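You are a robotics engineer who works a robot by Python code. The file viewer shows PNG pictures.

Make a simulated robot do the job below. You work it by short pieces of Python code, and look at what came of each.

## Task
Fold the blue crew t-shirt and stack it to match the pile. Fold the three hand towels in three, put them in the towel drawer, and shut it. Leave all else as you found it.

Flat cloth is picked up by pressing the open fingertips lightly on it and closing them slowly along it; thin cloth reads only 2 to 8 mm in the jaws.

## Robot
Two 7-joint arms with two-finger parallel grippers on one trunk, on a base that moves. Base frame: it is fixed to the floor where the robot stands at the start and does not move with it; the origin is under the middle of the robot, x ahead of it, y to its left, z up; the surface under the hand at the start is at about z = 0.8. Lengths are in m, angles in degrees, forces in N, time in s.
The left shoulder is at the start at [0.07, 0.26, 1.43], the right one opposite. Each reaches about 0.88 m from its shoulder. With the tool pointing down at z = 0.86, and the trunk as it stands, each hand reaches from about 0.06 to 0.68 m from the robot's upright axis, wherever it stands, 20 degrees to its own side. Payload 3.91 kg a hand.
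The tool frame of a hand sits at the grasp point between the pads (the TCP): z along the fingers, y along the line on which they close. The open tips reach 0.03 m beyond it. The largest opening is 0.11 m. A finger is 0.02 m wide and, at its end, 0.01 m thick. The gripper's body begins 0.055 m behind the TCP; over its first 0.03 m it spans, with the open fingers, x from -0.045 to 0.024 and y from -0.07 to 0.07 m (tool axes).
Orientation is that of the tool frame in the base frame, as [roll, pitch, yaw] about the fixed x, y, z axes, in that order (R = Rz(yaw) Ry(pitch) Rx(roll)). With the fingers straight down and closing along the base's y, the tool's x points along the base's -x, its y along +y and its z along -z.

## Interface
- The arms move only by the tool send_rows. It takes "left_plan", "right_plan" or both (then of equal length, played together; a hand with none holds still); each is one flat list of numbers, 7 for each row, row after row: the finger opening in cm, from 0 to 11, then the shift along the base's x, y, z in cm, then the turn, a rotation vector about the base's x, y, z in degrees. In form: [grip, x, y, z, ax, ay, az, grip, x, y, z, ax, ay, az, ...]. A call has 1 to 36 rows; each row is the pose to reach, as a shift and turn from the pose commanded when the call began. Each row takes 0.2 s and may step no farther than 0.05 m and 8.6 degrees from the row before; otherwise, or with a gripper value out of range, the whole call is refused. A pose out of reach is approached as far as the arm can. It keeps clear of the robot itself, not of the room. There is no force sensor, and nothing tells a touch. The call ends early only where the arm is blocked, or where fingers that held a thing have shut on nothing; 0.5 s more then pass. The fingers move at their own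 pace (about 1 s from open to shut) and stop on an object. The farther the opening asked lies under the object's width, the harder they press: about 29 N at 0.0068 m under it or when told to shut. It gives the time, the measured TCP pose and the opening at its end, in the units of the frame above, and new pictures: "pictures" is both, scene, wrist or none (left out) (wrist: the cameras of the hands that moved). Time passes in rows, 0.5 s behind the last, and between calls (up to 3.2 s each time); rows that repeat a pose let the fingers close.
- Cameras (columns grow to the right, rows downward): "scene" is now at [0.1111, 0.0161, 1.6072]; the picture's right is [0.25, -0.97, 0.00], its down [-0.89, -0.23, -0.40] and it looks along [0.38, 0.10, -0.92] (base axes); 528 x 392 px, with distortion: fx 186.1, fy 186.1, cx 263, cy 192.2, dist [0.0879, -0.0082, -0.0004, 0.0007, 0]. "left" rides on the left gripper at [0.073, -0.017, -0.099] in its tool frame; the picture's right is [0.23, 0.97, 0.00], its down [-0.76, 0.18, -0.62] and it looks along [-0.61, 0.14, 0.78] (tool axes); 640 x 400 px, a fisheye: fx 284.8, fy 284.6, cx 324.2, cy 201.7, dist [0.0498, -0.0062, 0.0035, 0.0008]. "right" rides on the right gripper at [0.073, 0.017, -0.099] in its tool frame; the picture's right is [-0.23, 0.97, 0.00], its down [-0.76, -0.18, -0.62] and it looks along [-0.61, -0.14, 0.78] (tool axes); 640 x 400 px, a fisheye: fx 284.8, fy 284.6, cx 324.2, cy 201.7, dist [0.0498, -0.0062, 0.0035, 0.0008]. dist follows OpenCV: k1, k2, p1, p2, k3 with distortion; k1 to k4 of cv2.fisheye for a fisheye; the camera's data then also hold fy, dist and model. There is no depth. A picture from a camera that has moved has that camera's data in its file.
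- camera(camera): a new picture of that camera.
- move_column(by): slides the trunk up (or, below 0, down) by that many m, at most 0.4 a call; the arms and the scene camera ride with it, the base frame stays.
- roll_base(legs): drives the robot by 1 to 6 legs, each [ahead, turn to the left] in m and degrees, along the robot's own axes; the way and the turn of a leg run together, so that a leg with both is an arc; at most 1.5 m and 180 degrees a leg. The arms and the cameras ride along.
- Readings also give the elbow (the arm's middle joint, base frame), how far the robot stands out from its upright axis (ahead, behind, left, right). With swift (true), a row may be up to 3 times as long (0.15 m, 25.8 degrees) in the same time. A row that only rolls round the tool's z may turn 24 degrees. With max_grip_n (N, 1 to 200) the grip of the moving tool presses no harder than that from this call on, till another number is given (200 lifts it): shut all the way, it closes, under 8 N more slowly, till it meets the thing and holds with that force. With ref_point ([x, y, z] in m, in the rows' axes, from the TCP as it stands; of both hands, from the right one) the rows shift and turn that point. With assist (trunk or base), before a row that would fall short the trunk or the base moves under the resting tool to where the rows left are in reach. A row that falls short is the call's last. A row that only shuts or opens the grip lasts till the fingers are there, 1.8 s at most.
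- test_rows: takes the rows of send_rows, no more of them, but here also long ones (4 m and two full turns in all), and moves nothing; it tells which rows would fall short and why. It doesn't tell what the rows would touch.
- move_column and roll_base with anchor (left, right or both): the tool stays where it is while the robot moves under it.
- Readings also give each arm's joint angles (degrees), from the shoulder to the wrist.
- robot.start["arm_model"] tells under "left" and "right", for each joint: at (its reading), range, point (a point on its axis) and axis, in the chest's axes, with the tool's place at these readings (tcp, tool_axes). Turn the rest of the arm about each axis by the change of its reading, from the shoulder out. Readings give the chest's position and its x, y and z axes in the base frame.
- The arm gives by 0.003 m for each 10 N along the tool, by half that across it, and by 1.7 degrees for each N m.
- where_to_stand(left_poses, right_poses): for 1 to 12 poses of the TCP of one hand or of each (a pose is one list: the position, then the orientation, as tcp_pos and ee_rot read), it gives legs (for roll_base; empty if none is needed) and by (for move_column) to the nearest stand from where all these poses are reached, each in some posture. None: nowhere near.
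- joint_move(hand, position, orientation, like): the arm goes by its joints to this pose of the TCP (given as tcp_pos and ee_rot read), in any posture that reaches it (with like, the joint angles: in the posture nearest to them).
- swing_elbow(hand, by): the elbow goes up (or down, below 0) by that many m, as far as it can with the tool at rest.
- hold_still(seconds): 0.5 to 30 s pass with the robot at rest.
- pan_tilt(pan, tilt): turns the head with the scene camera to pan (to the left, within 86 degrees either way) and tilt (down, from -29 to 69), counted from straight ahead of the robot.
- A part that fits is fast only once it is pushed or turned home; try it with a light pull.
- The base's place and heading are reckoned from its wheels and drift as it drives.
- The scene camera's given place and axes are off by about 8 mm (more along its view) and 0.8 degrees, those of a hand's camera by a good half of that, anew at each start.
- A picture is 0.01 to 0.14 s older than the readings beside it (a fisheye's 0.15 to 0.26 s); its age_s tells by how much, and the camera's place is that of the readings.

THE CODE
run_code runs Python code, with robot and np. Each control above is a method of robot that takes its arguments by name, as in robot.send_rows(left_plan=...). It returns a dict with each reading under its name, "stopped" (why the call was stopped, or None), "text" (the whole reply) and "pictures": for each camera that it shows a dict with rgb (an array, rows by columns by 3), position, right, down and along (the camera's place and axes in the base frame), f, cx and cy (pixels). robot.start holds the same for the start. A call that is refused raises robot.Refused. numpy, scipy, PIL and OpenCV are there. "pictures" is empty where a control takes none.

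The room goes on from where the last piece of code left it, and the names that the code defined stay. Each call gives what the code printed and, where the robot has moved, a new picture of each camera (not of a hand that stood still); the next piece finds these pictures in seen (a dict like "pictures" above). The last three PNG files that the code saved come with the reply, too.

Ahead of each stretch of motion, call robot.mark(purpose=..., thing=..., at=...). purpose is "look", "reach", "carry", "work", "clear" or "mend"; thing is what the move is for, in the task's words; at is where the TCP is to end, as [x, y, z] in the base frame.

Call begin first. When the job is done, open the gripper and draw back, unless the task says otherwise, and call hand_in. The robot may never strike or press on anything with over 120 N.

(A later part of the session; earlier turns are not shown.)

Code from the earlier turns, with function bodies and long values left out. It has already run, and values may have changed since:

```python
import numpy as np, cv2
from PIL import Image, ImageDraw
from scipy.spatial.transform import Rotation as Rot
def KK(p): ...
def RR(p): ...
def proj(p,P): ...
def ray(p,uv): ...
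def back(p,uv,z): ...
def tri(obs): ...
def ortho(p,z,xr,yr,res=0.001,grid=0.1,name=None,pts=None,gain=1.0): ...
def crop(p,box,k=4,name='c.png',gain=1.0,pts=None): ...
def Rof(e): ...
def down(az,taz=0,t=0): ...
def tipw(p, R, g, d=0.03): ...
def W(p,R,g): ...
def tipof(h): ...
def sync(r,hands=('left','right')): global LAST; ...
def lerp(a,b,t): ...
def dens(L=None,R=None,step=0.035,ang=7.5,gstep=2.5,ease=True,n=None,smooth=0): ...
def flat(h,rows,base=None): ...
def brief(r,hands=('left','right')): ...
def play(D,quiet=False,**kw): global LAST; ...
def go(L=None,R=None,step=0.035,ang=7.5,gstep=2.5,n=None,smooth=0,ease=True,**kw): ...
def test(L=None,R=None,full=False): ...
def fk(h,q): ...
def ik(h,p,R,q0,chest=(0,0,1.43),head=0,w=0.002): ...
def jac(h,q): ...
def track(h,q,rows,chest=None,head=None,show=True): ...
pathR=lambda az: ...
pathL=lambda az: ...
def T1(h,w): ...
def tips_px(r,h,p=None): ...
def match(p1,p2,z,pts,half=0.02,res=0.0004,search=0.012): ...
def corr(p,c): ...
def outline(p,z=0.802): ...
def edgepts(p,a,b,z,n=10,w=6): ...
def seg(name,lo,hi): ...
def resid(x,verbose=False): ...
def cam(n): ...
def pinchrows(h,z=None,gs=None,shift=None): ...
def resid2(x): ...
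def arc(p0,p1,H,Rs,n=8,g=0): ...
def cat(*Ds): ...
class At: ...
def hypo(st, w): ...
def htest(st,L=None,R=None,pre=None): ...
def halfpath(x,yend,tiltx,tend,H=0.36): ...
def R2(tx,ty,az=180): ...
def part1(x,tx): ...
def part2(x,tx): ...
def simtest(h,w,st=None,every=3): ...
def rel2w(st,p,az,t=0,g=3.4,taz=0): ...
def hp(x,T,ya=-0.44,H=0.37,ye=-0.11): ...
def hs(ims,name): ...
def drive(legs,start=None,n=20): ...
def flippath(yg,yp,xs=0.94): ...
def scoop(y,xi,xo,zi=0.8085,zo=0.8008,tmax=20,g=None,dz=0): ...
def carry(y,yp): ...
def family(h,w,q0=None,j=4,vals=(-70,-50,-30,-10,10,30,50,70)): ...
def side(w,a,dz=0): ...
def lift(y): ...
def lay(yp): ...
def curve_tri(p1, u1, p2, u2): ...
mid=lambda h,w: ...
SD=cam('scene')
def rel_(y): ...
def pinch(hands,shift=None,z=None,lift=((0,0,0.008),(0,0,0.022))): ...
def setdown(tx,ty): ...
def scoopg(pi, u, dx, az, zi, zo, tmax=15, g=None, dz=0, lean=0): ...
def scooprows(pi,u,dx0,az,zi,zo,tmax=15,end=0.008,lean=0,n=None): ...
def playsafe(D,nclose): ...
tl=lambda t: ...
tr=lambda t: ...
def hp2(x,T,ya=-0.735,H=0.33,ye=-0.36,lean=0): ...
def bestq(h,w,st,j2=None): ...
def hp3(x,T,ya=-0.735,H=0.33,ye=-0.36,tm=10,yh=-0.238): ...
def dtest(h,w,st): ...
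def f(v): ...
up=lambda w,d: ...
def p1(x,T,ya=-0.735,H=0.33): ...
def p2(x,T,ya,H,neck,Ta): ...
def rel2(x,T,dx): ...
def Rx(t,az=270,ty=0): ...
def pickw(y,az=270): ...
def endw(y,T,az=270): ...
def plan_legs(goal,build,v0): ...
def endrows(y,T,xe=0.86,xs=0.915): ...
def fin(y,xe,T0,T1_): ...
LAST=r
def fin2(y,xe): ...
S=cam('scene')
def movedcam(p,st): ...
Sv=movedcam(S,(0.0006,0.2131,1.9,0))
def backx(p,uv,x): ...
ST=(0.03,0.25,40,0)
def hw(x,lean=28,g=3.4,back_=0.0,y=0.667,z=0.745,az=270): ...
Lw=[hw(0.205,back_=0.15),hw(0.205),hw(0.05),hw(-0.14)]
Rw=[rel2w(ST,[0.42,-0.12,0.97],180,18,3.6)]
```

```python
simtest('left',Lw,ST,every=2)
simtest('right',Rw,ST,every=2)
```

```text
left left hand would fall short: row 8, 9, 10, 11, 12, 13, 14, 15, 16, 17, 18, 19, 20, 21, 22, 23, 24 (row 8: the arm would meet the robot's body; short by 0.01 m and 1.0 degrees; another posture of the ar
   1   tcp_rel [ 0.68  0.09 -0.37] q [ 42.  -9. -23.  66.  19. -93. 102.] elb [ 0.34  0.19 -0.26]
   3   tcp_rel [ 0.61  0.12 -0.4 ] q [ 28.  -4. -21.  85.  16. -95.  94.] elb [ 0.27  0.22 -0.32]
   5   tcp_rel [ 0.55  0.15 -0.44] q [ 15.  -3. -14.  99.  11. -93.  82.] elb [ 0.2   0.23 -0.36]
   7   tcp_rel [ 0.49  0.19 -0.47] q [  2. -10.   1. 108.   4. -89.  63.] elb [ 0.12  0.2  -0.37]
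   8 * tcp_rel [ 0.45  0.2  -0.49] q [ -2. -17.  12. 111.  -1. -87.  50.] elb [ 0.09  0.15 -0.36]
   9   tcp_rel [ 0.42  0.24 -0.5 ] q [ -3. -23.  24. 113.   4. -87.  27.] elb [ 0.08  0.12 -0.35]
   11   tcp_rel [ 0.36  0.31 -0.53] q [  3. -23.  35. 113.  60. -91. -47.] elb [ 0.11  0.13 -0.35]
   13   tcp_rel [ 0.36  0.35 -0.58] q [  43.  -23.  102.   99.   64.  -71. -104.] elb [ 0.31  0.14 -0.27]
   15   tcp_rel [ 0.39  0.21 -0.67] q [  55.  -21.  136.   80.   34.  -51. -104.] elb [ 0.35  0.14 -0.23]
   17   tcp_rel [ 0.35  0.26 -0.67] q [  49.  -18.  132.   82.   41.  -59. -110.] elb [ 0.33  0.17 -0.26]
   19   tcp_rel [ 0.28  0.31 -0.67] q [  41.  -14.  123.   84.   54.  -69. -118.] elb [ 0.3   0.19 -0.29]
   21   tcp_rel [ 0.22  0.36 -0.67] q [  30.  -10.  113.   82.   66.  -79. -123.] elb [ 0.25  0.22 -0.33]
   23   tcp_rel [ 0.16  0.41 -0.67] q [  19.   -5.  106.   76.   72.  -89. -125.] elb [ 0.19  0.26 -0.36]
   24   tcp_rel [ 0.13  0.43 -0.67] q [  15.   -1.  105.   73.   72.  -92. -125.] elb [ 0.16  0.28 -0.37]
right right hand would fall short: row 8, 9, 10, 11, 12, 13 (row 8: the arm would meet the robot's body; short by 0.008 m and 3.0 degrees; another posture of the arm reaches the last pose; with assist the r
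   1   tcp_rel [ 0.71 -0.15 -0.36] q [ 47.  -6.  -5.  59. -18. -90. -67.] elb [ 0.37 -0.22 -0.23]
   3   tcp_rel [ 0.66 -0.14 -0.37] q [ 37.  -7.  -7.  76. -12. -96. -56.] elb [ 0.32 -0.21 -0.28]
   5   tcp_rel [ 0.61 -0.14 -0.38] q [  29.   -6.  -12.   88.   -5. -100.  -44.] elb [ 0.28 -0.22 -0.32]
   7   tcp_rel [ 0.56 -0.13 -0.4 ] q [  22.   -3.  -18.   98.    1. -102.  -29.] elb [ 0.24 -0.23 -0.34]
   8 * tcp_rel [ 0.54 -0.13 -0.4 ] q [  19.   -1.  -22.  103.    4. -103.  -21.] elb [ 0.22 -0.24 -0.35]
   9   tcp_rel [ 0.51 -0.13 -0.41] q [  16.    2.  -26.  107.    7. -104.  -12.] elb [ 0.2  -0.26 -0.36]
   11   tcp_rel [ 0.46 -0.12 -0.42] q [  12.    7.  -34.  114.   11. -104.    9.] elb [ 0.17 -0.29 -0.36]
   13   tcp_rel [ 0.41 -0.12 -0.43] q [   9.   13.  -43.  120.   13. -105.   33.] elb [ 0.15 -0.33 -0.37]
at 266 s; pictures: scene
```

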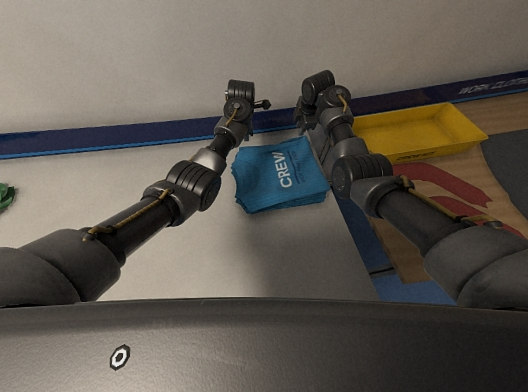

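```python
def hw(x,lean=25,g=3.4,back_=0.0,y=0.667,z=0.745,az=270,out=0):
    R=down(az,0,lean); R=Rot.from_rotvec(R.apply([0,1,0])*np.radians(out)*(1 if az==90 else -1))*R
    return (np.array([x,y,z])-R.apply([0,0,0.012+back_]),R,g)
print(hw(0.2,out=10)[1].apply([0,0,1]),hw(0.2,out=10,az=90)[1].apply([0,0,1]))
for st in [(0.03,0.25,5,0),(0.03,0.25,20,0),(0.03,0.25,35,0)]:
  for out in (0,12,22):
    Lw=[hw(0.205,back_=0.12,out=out),hw(0.205,out=out),hw(0.05,out=out),hw(-0.14,out=out)]
    print(st,out,dtest('left',Lw,st))
```

```text
[ 0.4162  0.1736 -0.8925] [ 0.4162  0.1736 -0.8925]
(0.03, 0.25, 5, 0) 0 left hand would fall short: row 9, 10, 11, 12, 13, 14, 15, 16, 17, 18, 19, 20 (row 9: the arm would meet the robot's body; short by 0.056 m and 2.0 degrees; ano
(0.03, 0.25, 5, 0) 12 every row is in reach
(0.03, 0.25, 5, 0) 22 left hand would fall short: row 9, 10, 11, 12, 13 (row 9: joint 3, 7 at its end (1 is at the shoulder); short by 0.011 m and 1.0 degrees; another posture of the
(0.03, 0.25, 20, 0) 0 left hand would fall short: row 8, 9, 10, 11, 12, 13, 14, 15, 16, 17, 18 (row 8: the arm would meet the robot's body; short by 0.058 m and 4.0 degrees; another 
(0.03, 0.25, 20, 0) 12 every row is in reach
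(0.03, 0.25, 20, 0) 22 left hand would fall short: row 9, 10, 11 (row 9: joint 3, 7 at its end (1 is at the shoulder); short by 0.011 m and 1.0 degrees; another posture of the arm rea
(0.03, 0.25, 35, 0) 0 left hand would fall short: row 6, 7, 8, 9, 10, 11, 12, 13, 14, 15, 16 (row 6: the arm would meet the robot's body; short by 0.044 m and 4.0 degrees; another po
(0.03, 0.25, 35, 0) 12 every row is in reach
(0.03, 0.25, 35, 0) 22 every row is in reach
at 266 s; pictures: scene
```

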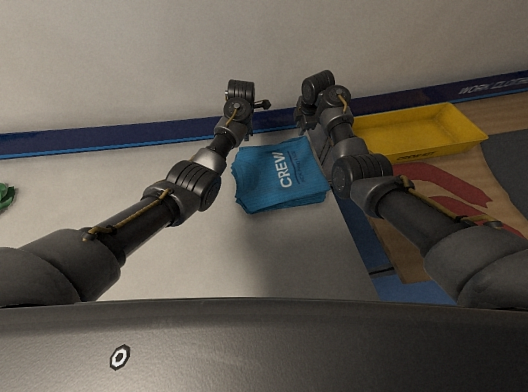

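```python
ST=(0.03,0.25,38,0)
Lw=[hw(0.205,back_=0.17,out=16),hw(0.205,out=16),hw(0.05,out=16),hw(-0.14,out=16)]
Rw=[rel2w(ST,[0.46,-0.15,0.95],180,24,3.6)]
print(dtest('left',Lw,ST),dtest('right',Rw,ST))
robot.mark(purpose='clear',thing='folded blue crew t-shirt on the pile',at=[0.916,-0.378,1.075])
r=robot.move_column(by=0.118); sync(r)
D=dens(hypo(ST,Lw[:1]),hypo(ST,Rw),step=0.04,ang=8)
t=robot.test_rows(left_plan=flat('left',D['left']),right_plan=flat('right',D['right']))['text']; print(t,len(D['left']))
print([ (D[h][len(D[h])//2][0].round(3),D[h][-1][0].round(3)) for h in D])
if 'every row' in t:
    play(D)
    SP=cam('scene'); hs([ortho(SP,0.875,(0.5,1.0),(-0.75,-0.2),0.001,grid=0.05,gain=1.5),crop(SP,(210,130,360,260),4,None,1.6)],'a.png')
```

```text
every row is in reach every row is in reach
every row is in reach 14
[(array([ 0.702, -0.25 ,  0.975]), array([ 0.545, -0.155,  0.901])), (array([ 0.74 , -0.574,  1.017]), array([ 0.618, -0.552,  0.975]))]
left tcp [0.5449, -0.1565, 0.9028] err_mm [-0.3 -1.2  1.3] rot [-154.1, 14.6, -131.5] aerr 0.2 open 0.0323 j [5.1, 42.7, -79.7, 122.3, 49.7, -67.4, 90.3] elb [0.394, 0.143, 1.13]
right tcp [0.6178, -0.5506, 0.9765] err_mm [-0.1  1.   1.2] rot [179.9, 23.9, 169.6] aerr 0.1 open 0.0342 j [9.0, 15.9, -42.7, 115.0, 21.3, -93.5, 23.7] elb [0.289, -0.69, 1.066]
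t 271.7 stopped None base [0.2041, -0.3239, -10.3] chest z 1.4275
at 272 s; pictures: scene, right, left, a.png
```

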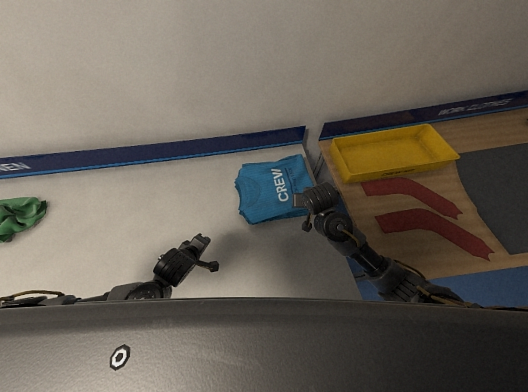

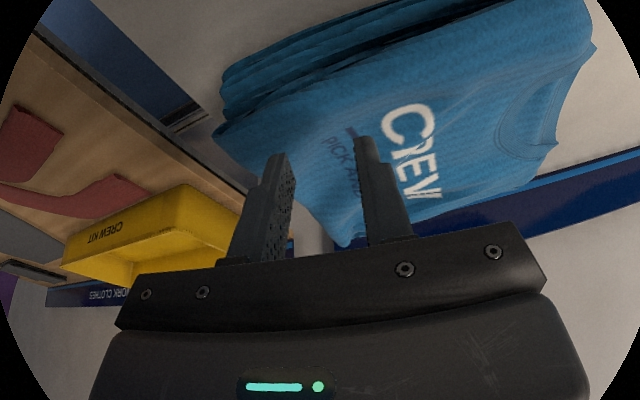

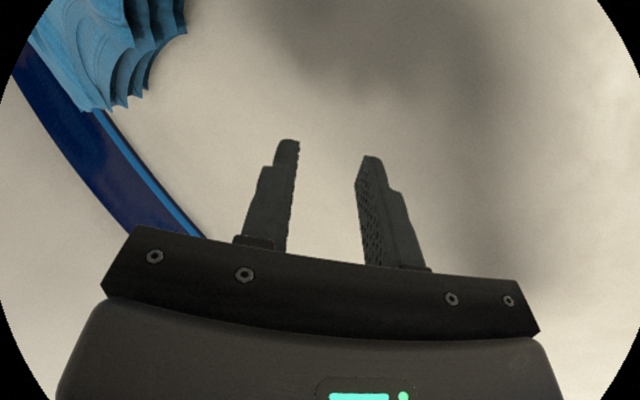

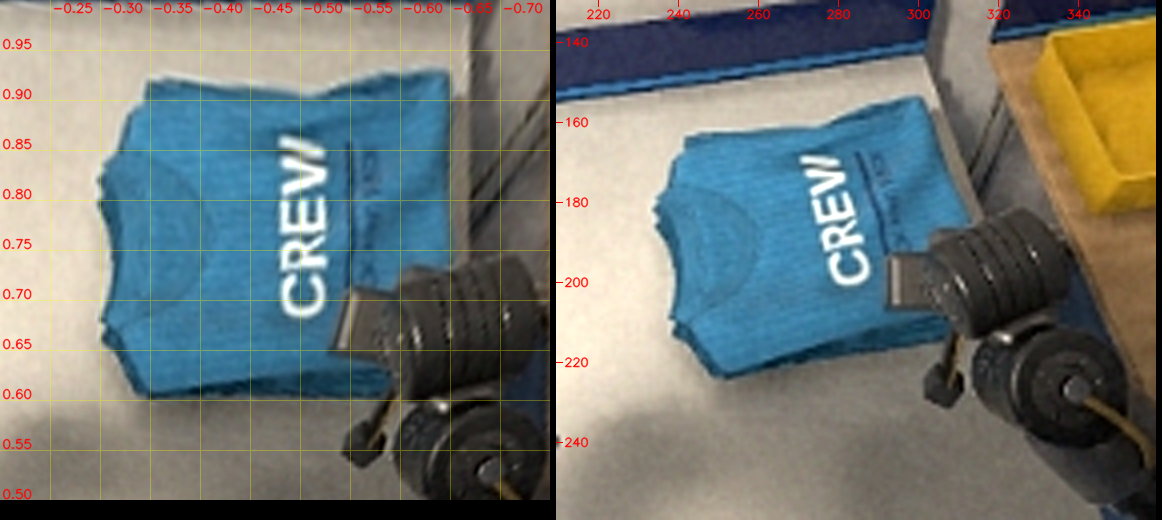

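```python
pr=cam('right'); pl=cam('left')
crop(pr,(190,0,620,260),3,'a.png',1.8); crop(pl,(20,0,220,150),5,'b.png',1.5);
```

```text
at 272 s; pictures: a.png, b.png
```

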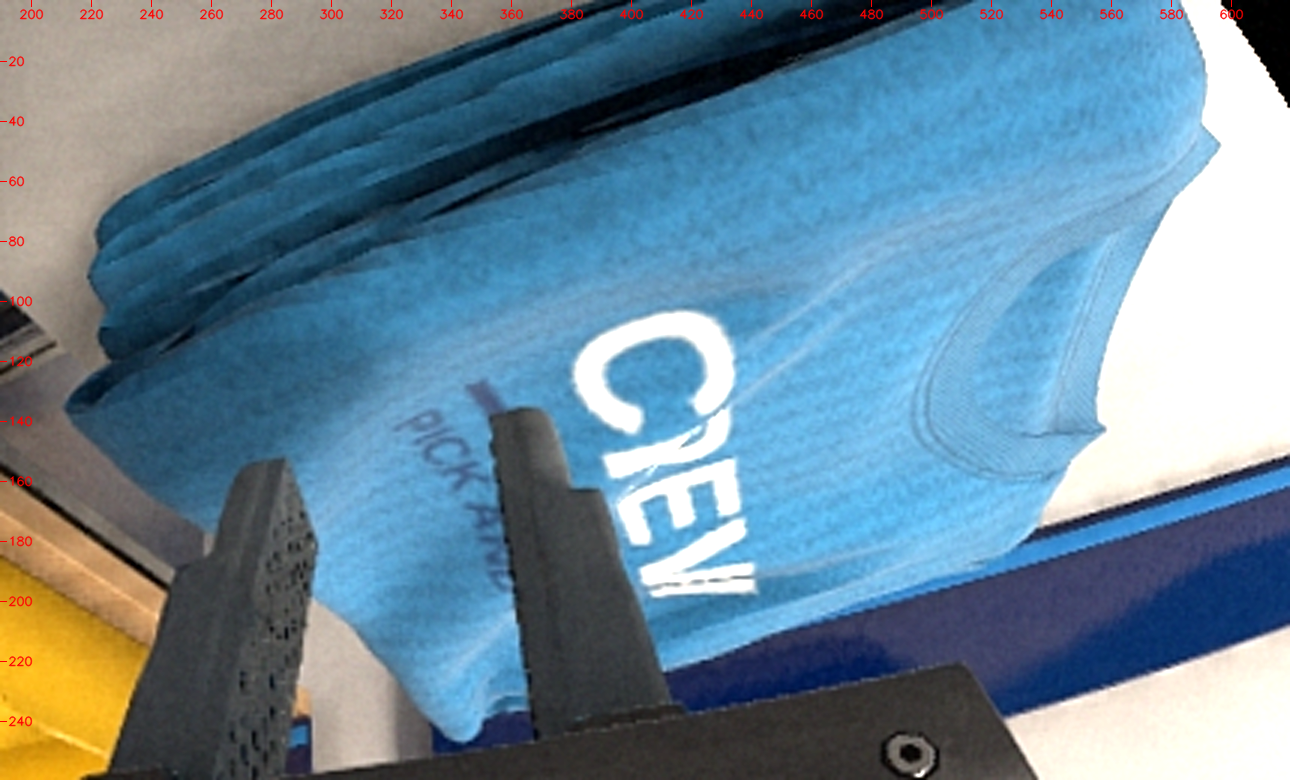

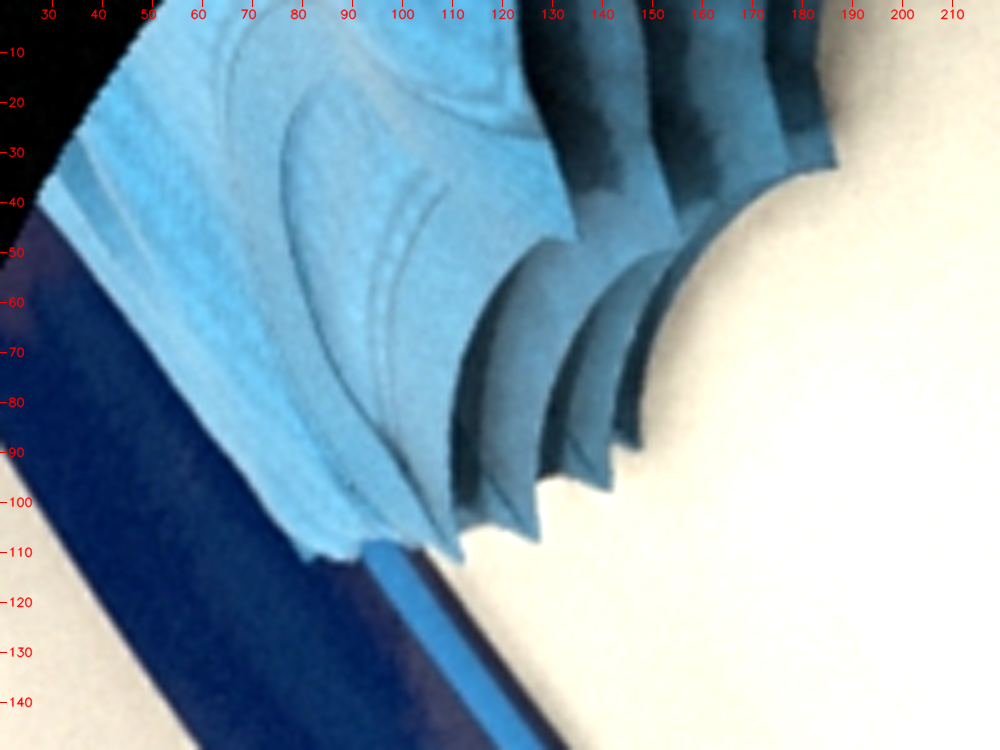

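```python
legs=plan_legs(ST,lambda v:[[-0.19,45],[0.03,v[0]],[v[1],0],[0.12,v[2]]],[60,0.5,-55])
robot.mark(purpose='reach',thing='handle of the towel drawer',at=[float(v) for v in Lw[0][0]])
r=robot.roll_base(legs=legs); sync(r); brief(r)
S=cam('scene'); pl=cam('left'); pr=cam('right'); S_a=S; pl_a=pl; pr_a=pr
Image.fromarray(cv2.resize(np.clip(S['rgb']*1.2,0,255).astype(np.uint8),None,fx=2,fy=2,interpolation=cv2.INTER_CUBIC)).save('a.png')
ortho(S,0.815,(0.1,1.1),(0.3,1.1),0.001,grid=0.1,name='b.png',gain=1.1);
```

```text
[[-0.19, 45.0], [0.03, 61.24], [0.4838, 0.0], [0.12, -57.94]] [-0.  0.  0.]
end [ 0.03  0.25 38.  ] mast max x 0.166 nearest leg 0.327
left tcp [0.1006, 0.6143, 0.903] err_mm [0. 0. 0.] rot [-154.0, 14.6, -81.4] aerr 0.0 open 0.0323 j [5.0, 42.7, -79.5, 122.3, 49.4, -67.5, 90.4] elb [-0.226, 0.691, 1.13]
right tcp [0.4495, 0.4168, 0.9775] err_mm [0. 0. 0.] rot [179.9, 24.0, -140.3] aerr 0.0 open 0.0342 j [9.0, 16.0, -42.7, 115.2, 21.2, -93.5, 23.7] elb [0.346, 0.076, 1.066]
t 282.0 stopped None base [0.0136, 0.2485, 39.9] chest z 1.4275
at 282 s; pictures: scene, right, left, a.png, b.png
```

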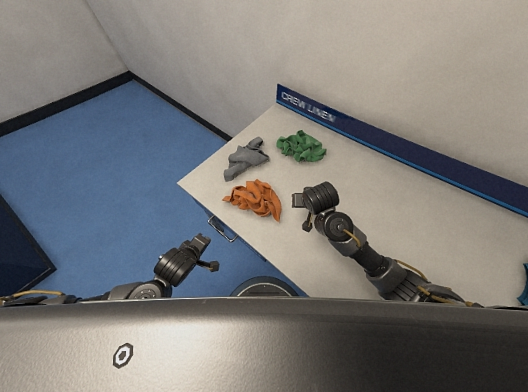

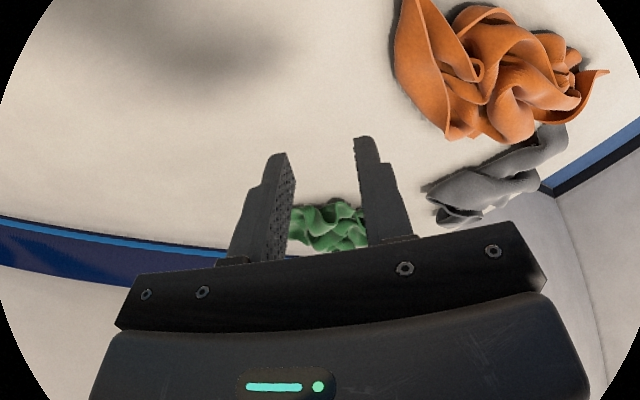

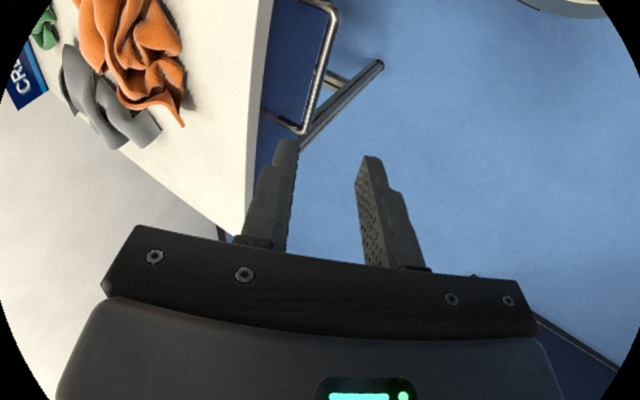

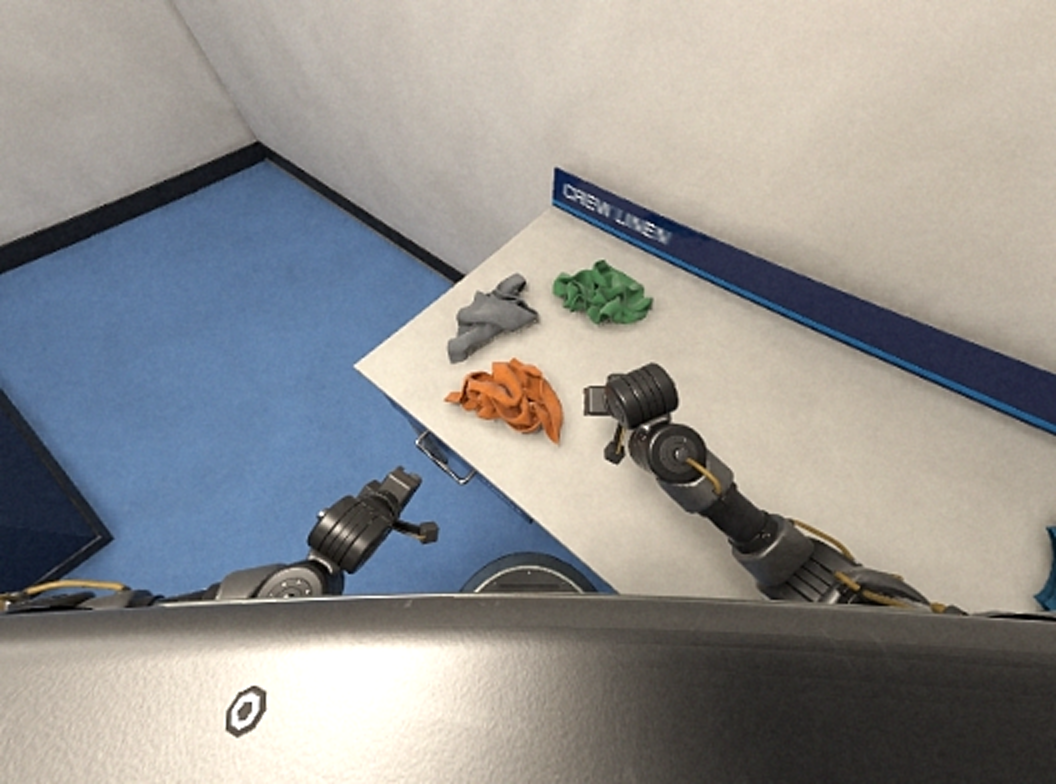

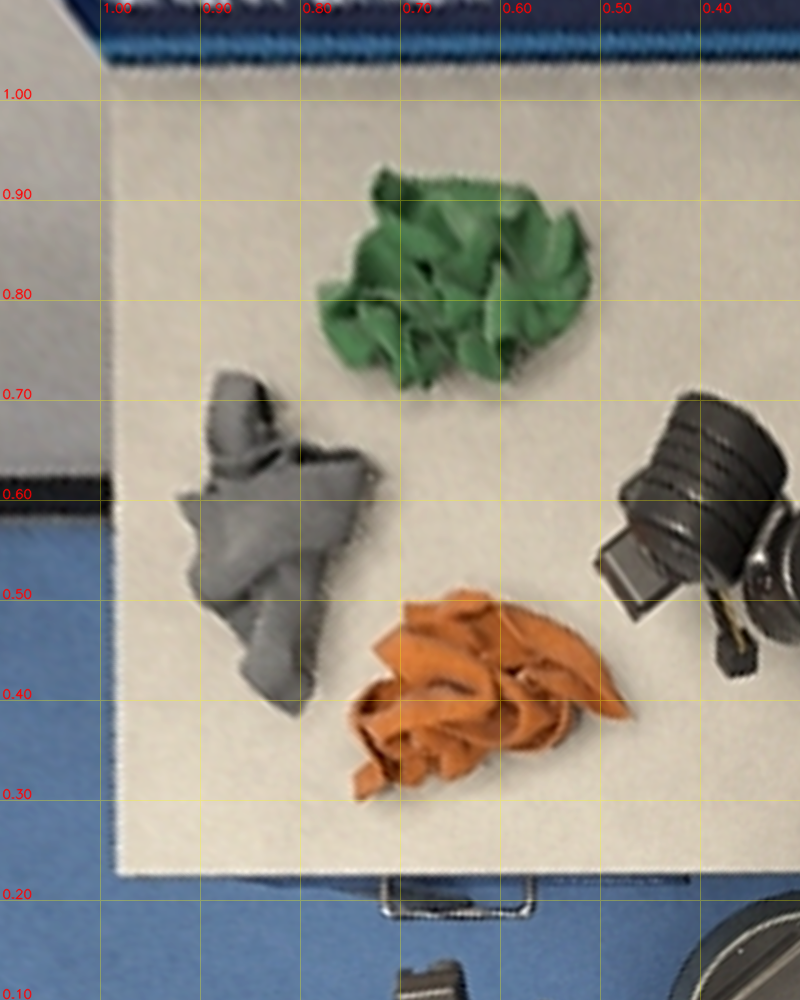

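```python
hs([crop(pl,(240,0,400,170),5,None,1.2),crop(S,(195,200,250,255),12,None,1.4)],'a.png')
print('pillar corner',back(S,(55,270),0))
```

```text
pillar corner [-0.6866  1.6865  0.    ]
at 282 s; pictures: a.png
```

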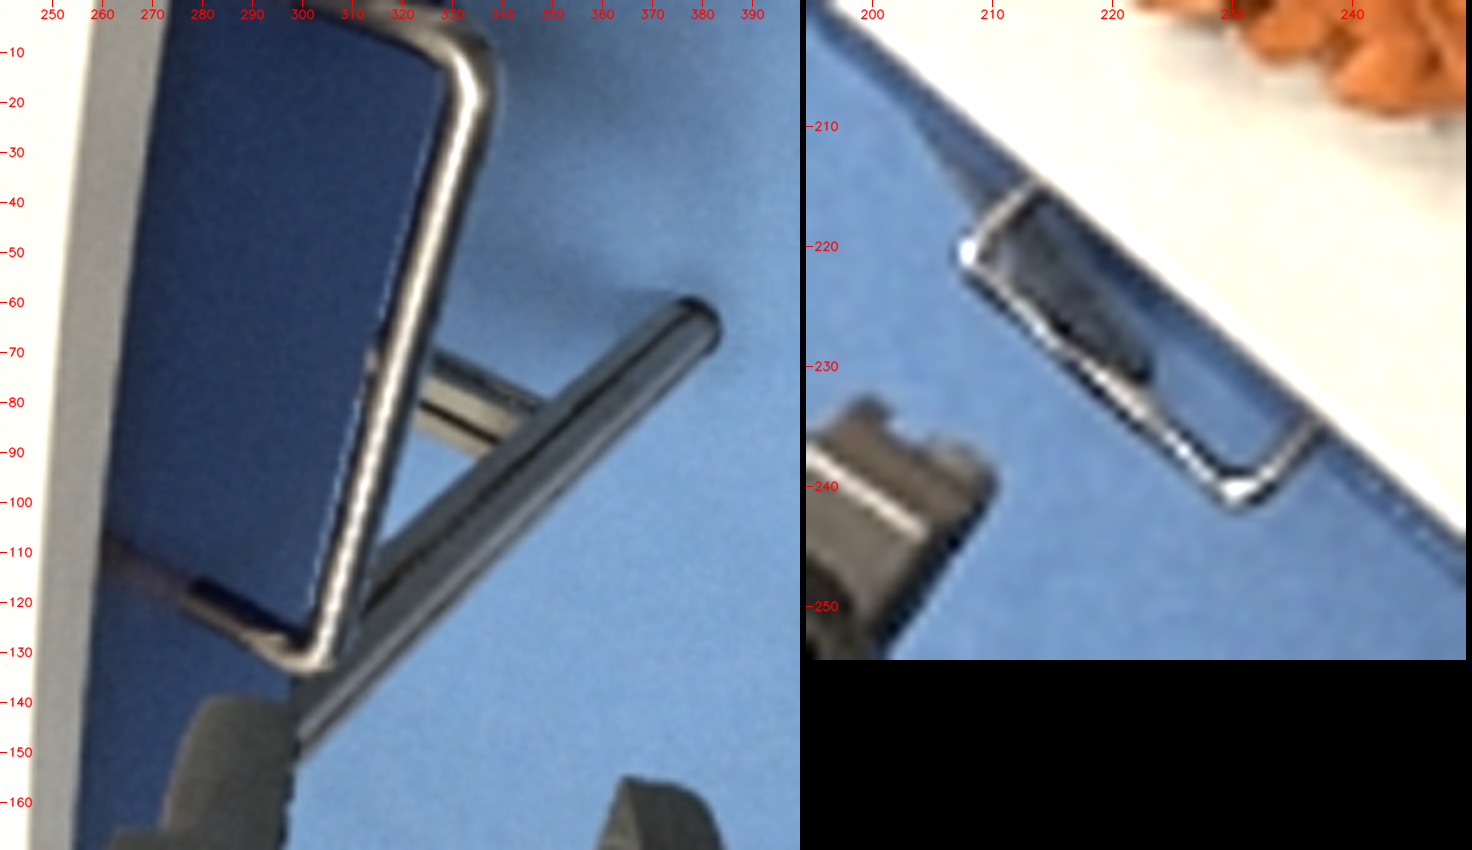

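```python
print(pl['position'],S['position'])
print(tri([(S,(207.3,221)),(pl,(304.5,133))]),tri([(S,(230.5,241.3)),(pl,(336,11))]))
for z in (0.72,0.73,0.74,0.75): print(z,back(pl,(304.5,133),z).round(3),back(pl,(336,11),z).round(3),'stud',back(pl,(260,109),z).round(3),'| S',back(S,(207.3,221),z).round(3),back(S,(230.5,241.3),z).round(3))
print('table edge',back(pl,(252,80),0.8),back(pl,(258,5),0.8),'lower edge',[back(pl,(263,80),z).round(3) for z in (0.76,0.77,0.78)])
```

```text
[0.0898 0.5154 0.9803] [0.1086 0.3297 1.5983]
(array([0.1932, 0.7609, 0.7221]), [[-0.2, 0.1], [-0.7, -0.7]]) (array([0.1946, 0.5996, 0.7257]), [[-0.0, 0.1], [-0.5, 0.0]])
0.72 [0.193 0.763 0.72 ] [0.196 0.601 0.72 ] stud [0.266 0.765 0.72 ] | S [0.195 0.762 0.72 ] [0.196 0.602 0.72 ]
0.73 [0.189 0.754 0.73 ] [0.192 0.598 0.73 ] stud [0.259 0.755 0.73 ] | S [0.194 0.757 0.73 ] [0.195 0.598 0.73 ]
0.74 [0.185 0.744 0.74 ] [0.188 0.595 0.74 ] stud [0.252 0.745 0.74 ] | S [0.193 0.752 0.74 ] [0.194 0.595 0.74 ]
0.75 [0.181 0.735 0.75 ] [0.184 0.591 0.75 ] stud [0.245 0.736 0.75 ] | S [0.192 0.747 0.75 ] [0.193 0.592 0.75 ]
table edge [0.2239 0.661  0.8   ] [0.2266 0.5917 0.8   ] lower edge [array([0.239, 0.687, 0.76 ]), array([0.232, 0.679, 0.77 ]), array([0.226, 0.671, 0.78 ])]
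at 282 s; pictures: none, as the robot has not moved
```

```python
def hw2(x,back_=0,g=2.8,lean=36,out=18): return hw(x,lean=lean,g=g,back_=back_+0.002,y=0.68,z=0.724,out=out)
Lw=[hw2(0.194,0.04),hw2(0.194),hw2(0.05),hw2(-0.14)]
st0=tuple(LAST['robot x, y, heading'])+(LAST['chest position'][2]-1.43,)
t=dtest('left',Lw,st0); print(t)
if 'every row' in t:
    robot.mark(purpose='reach',thing='handle of the towel drawer',at=[float(v) for v in Lw[1][0]])
    go(L=Lw[:1],step=0.03)
    pl=cam('left'); 
    P_=np.array([[0.194,0.60,0.724],[0.194,0.68,0.724],[0.194,0.761,0.724]])
    crop(pl,(200,0,460,260),3,'a.png',1.3,pts=proj(pl,P_))
```

```text
every row is in reach
left tcp [0.1644, 0.6634, 0.7651] err_mm [ 0.6  0.1 -0.4] rot [-143.0, 14.5, -79.3] aerr 0.4 open 0.0294 j [8.3, 33.4, -74.1, 83.7, 23.8, -34.8, 117.8] elb [-0.175, 0.667, 1.1]
t 283.9 stopped None base [0.0136, 0.2485, 40.0] chest z 1.4278
at 284 s; pictures: scene, left, a.png
```

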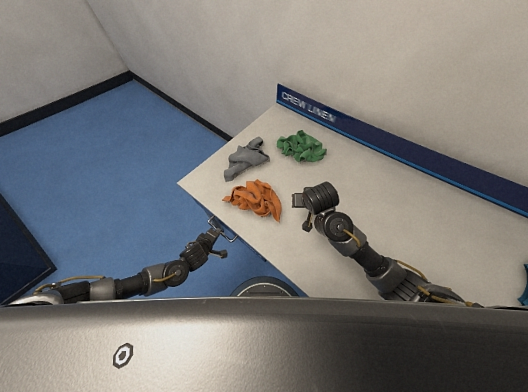

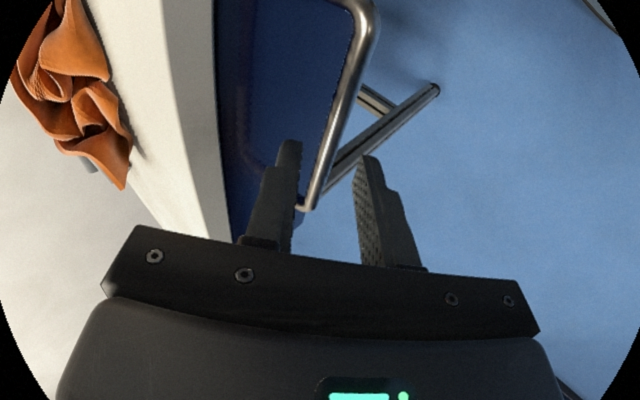

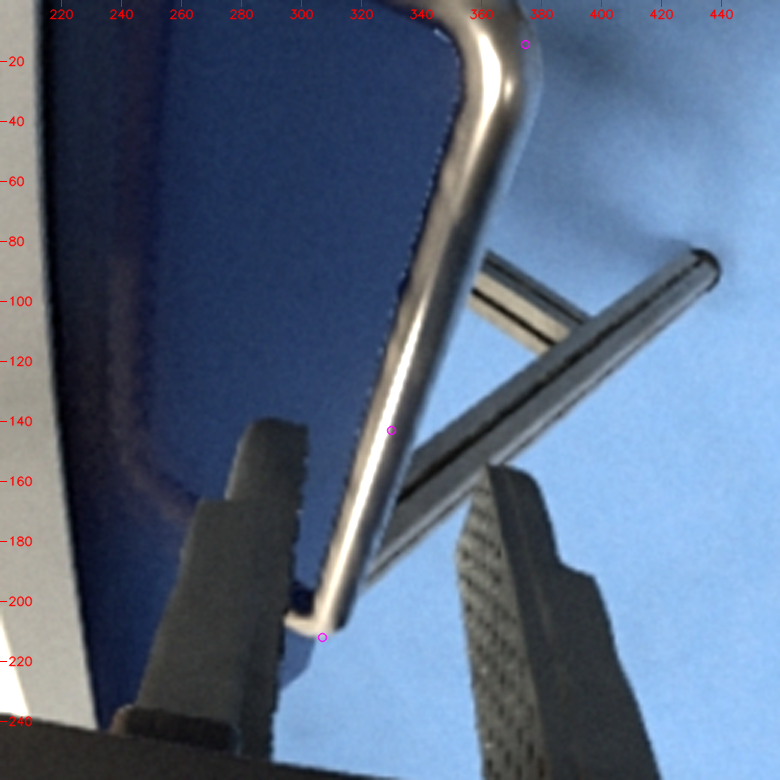

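```python
w=hw2(0.194); wc=(w[0],w[1],0)
D=dens([w],step=0.02); D['left']+= [wc]
play(D)
if 0.005<LAST['left_opening']<0.016:
    e=hw2(-0.046,g=0)
    robot.mark(purpose='work',thing='towel drawer (pull open)',at=[float(v) for v in e[0]])
    go(L=[hw2(0.18,g=0),e],step=0.022)
    S=cam('scene'); crop(S,(120,150,330,310),5,'a.png',1.4)
```

```text
left tcp [0.1874, 0.6761, 0.7341] err_mm [ 1.2  0.4 -0.7] rot [-143.0, 14.3, -79.0] aerr 0.5 open 0.0118 j [11.2, 28.5, -73.8, 72.5, 20.0, -29.7, 121.4] elb [-0.141, 0.657, 1.089]
t 285.9 stopped None base [0.0136, 0.2485, 40.0] chest z 1.4274
left tcp [-0.052, 0.6738, 0.7342] err_mm [ 1.8 -1.9 -0.6] rot [-142.8, 13.9, -79.1] aerr 0.6 open 0.0118 j [-7.8, 46.4, -78.0, 78.6, 36.9, -13.3, 123.7] elb [-0.287, 0.664, 1.147]
t 289.0 stopped None base [0.0136, 0.2485, 40.0] chest z 1.428
at 289 s; pictures: scene, left, a.png
```

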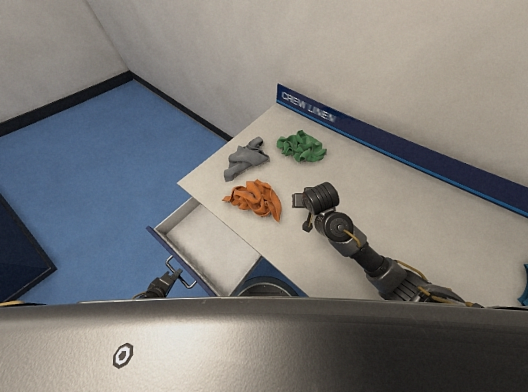

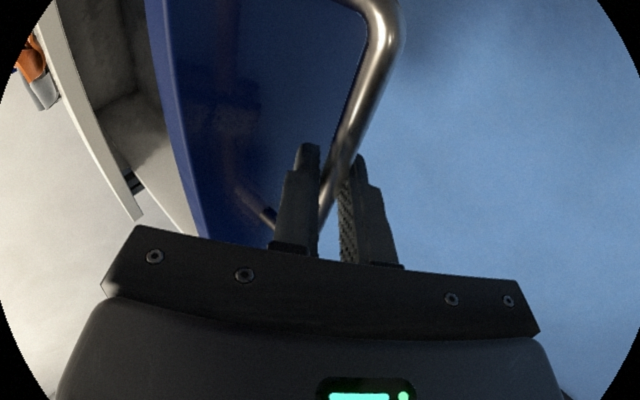

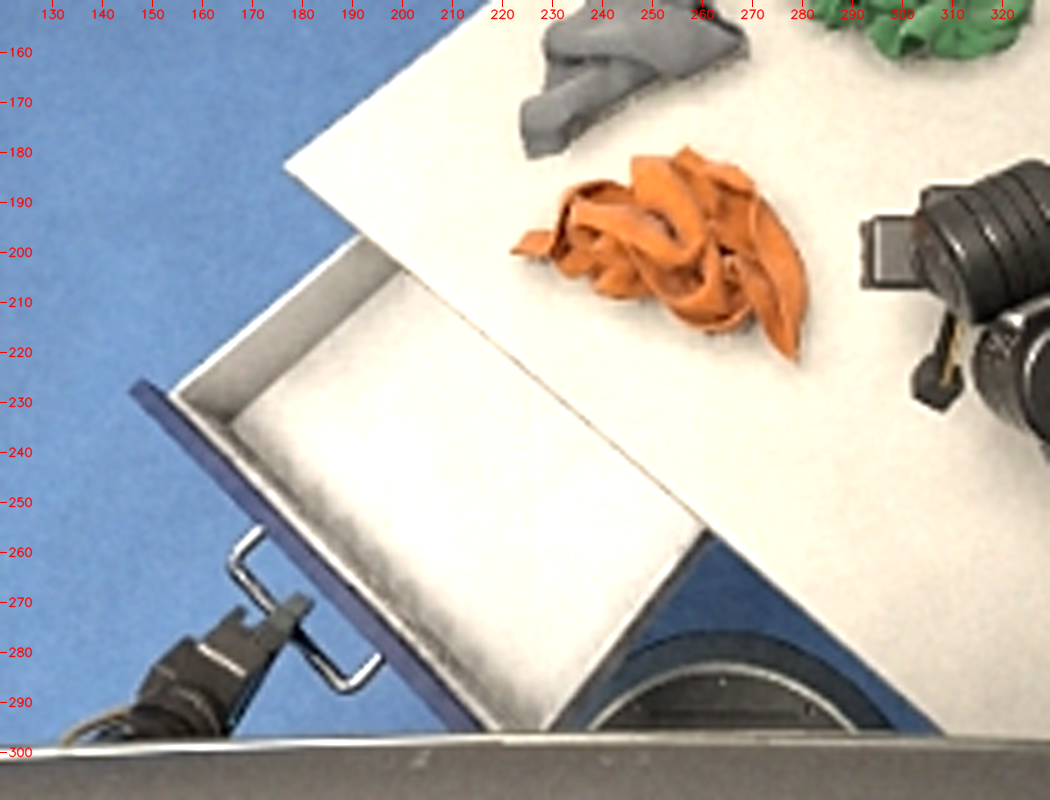

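```python
pl=cam('left'); crop(pl,(20,0,240,250),4,'a.png',1.8)
print(pl['position'])
print('front top corner',[back(S,(146,227),z).round(3) for z in (0.775,)])
for z in (0.755,0.765): print(z,'far wall top',back(S,(155.5,229),z).round(3),back(S,(191.5,197.5),z).round(3),'near wall',back(S,(261,256.5),z).round(3),back(S,(230,295),z).round(3))
for z in (0.66,0.67,0.68,0.69): print(z,'floor corner',back(S,(165,235),z).round(3),back(S,(200,203.5),z).round(3))
```

```text
[-0.0778  0.5737  0.8061]
front top corner [array([0.001, 0.923, 0.775])]
0.755 far wall top [0.019 0.897 0.755] [0.226 0.902 0.755] near wall [0.23  0.443 0.755] [0.046 0.446 0.755]
0.765 far wall top [0.02  0.89  0.765] [0.225 0.895 0.765] near wall [0.229 0.442 0.765] [0.046 0.444 0.765]
0.66 floor corner [0.019 0.898 0.66 ] [0.245 0.901 0.66 ]
0.67 floor corner [0.02  0.892 0.67 ] [0.243 0.895 0.67 ]
0.68 floor corner [0.021 0.886 0.68 ] [0.242 0.889 0.68 ]
0.69 floor corner [0.022 0.879 0.69 ] [0.24  0.883 0.69 ]
at 289 s; pictures: a.png
```

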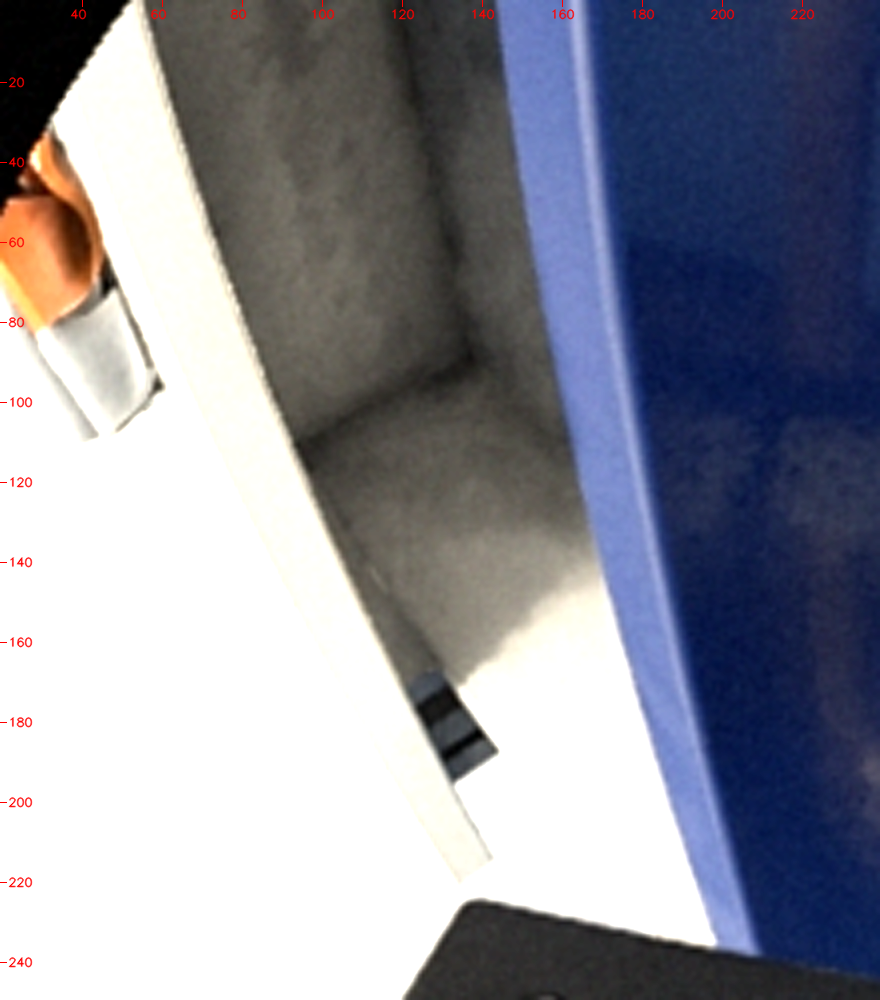

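```python
def backy(p,uv,y):
    o=np.array(p['position']); d=np.array(ray(p,uv)).ravel()[-3:]; return o+d*(y-o[1])/d[1]
print(ray(pl,(137,89)))
for y in (0.885,0.895,0.905): print(y,'back floor corner',backy(pl,(137,89),y).round(3),'corner up',backy(pl,(94,111),y).round(3),'wall top',backy(pl,(144,187),y).round(3),backy(pl,(160,110),y).round(3))
```

```text
[[ 0.811   0.5382 -0.2292]]
0.885 back floor corner [0.391 0.885 0.674] corner up [0.391 0.885 0.761] wall top [0.181 0.885 0.764] [0.305 0.885 0.669]
0.895 back floor corner [0.406 0.895 0.669] corner up [0.406 0.895 0.759] wall top [0.189 0.895 0.763] [0.317 0.895 0.665]
0.905 back floor corner [0.421 0.905 0.665] corner up [0.421 0.905 0.758] wall top [0.197 0.905 0.761] [0.329 0.905 0.66 ]
at 289 s; pictures: none, as the robot has not moved
```

```python
go(L=[hw2(-0.096,g=0)],step=0.014)
S=cam('scene')
pr=cam('right')
crop(pr,(380,0,630,170),5,'a.png',1.2); crop(pl_a,(50,0,210,160),6,'b.png',1.1); crop(S,(215,172,290,230),14,'c.png',1.2);
```

```text
left tcp [-0.1013, 0.6734, 0.7342] err_mm [ 2.5 -2.3 -0.6] rot [-142.4, 13.8, -79.0] aerr 0.7 open 0.0118 j [-12.4, 48.0, -77.4, 75.5, 40.2, -7.8, 125.5] elb [-0.308, 0.657, 1.157]
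t 290.6 stopped None base [0.0136, 0.2485, 40.0] chest z 1.428
at 291 s; pictures: scene, left, a.png, b.png, c.png
```

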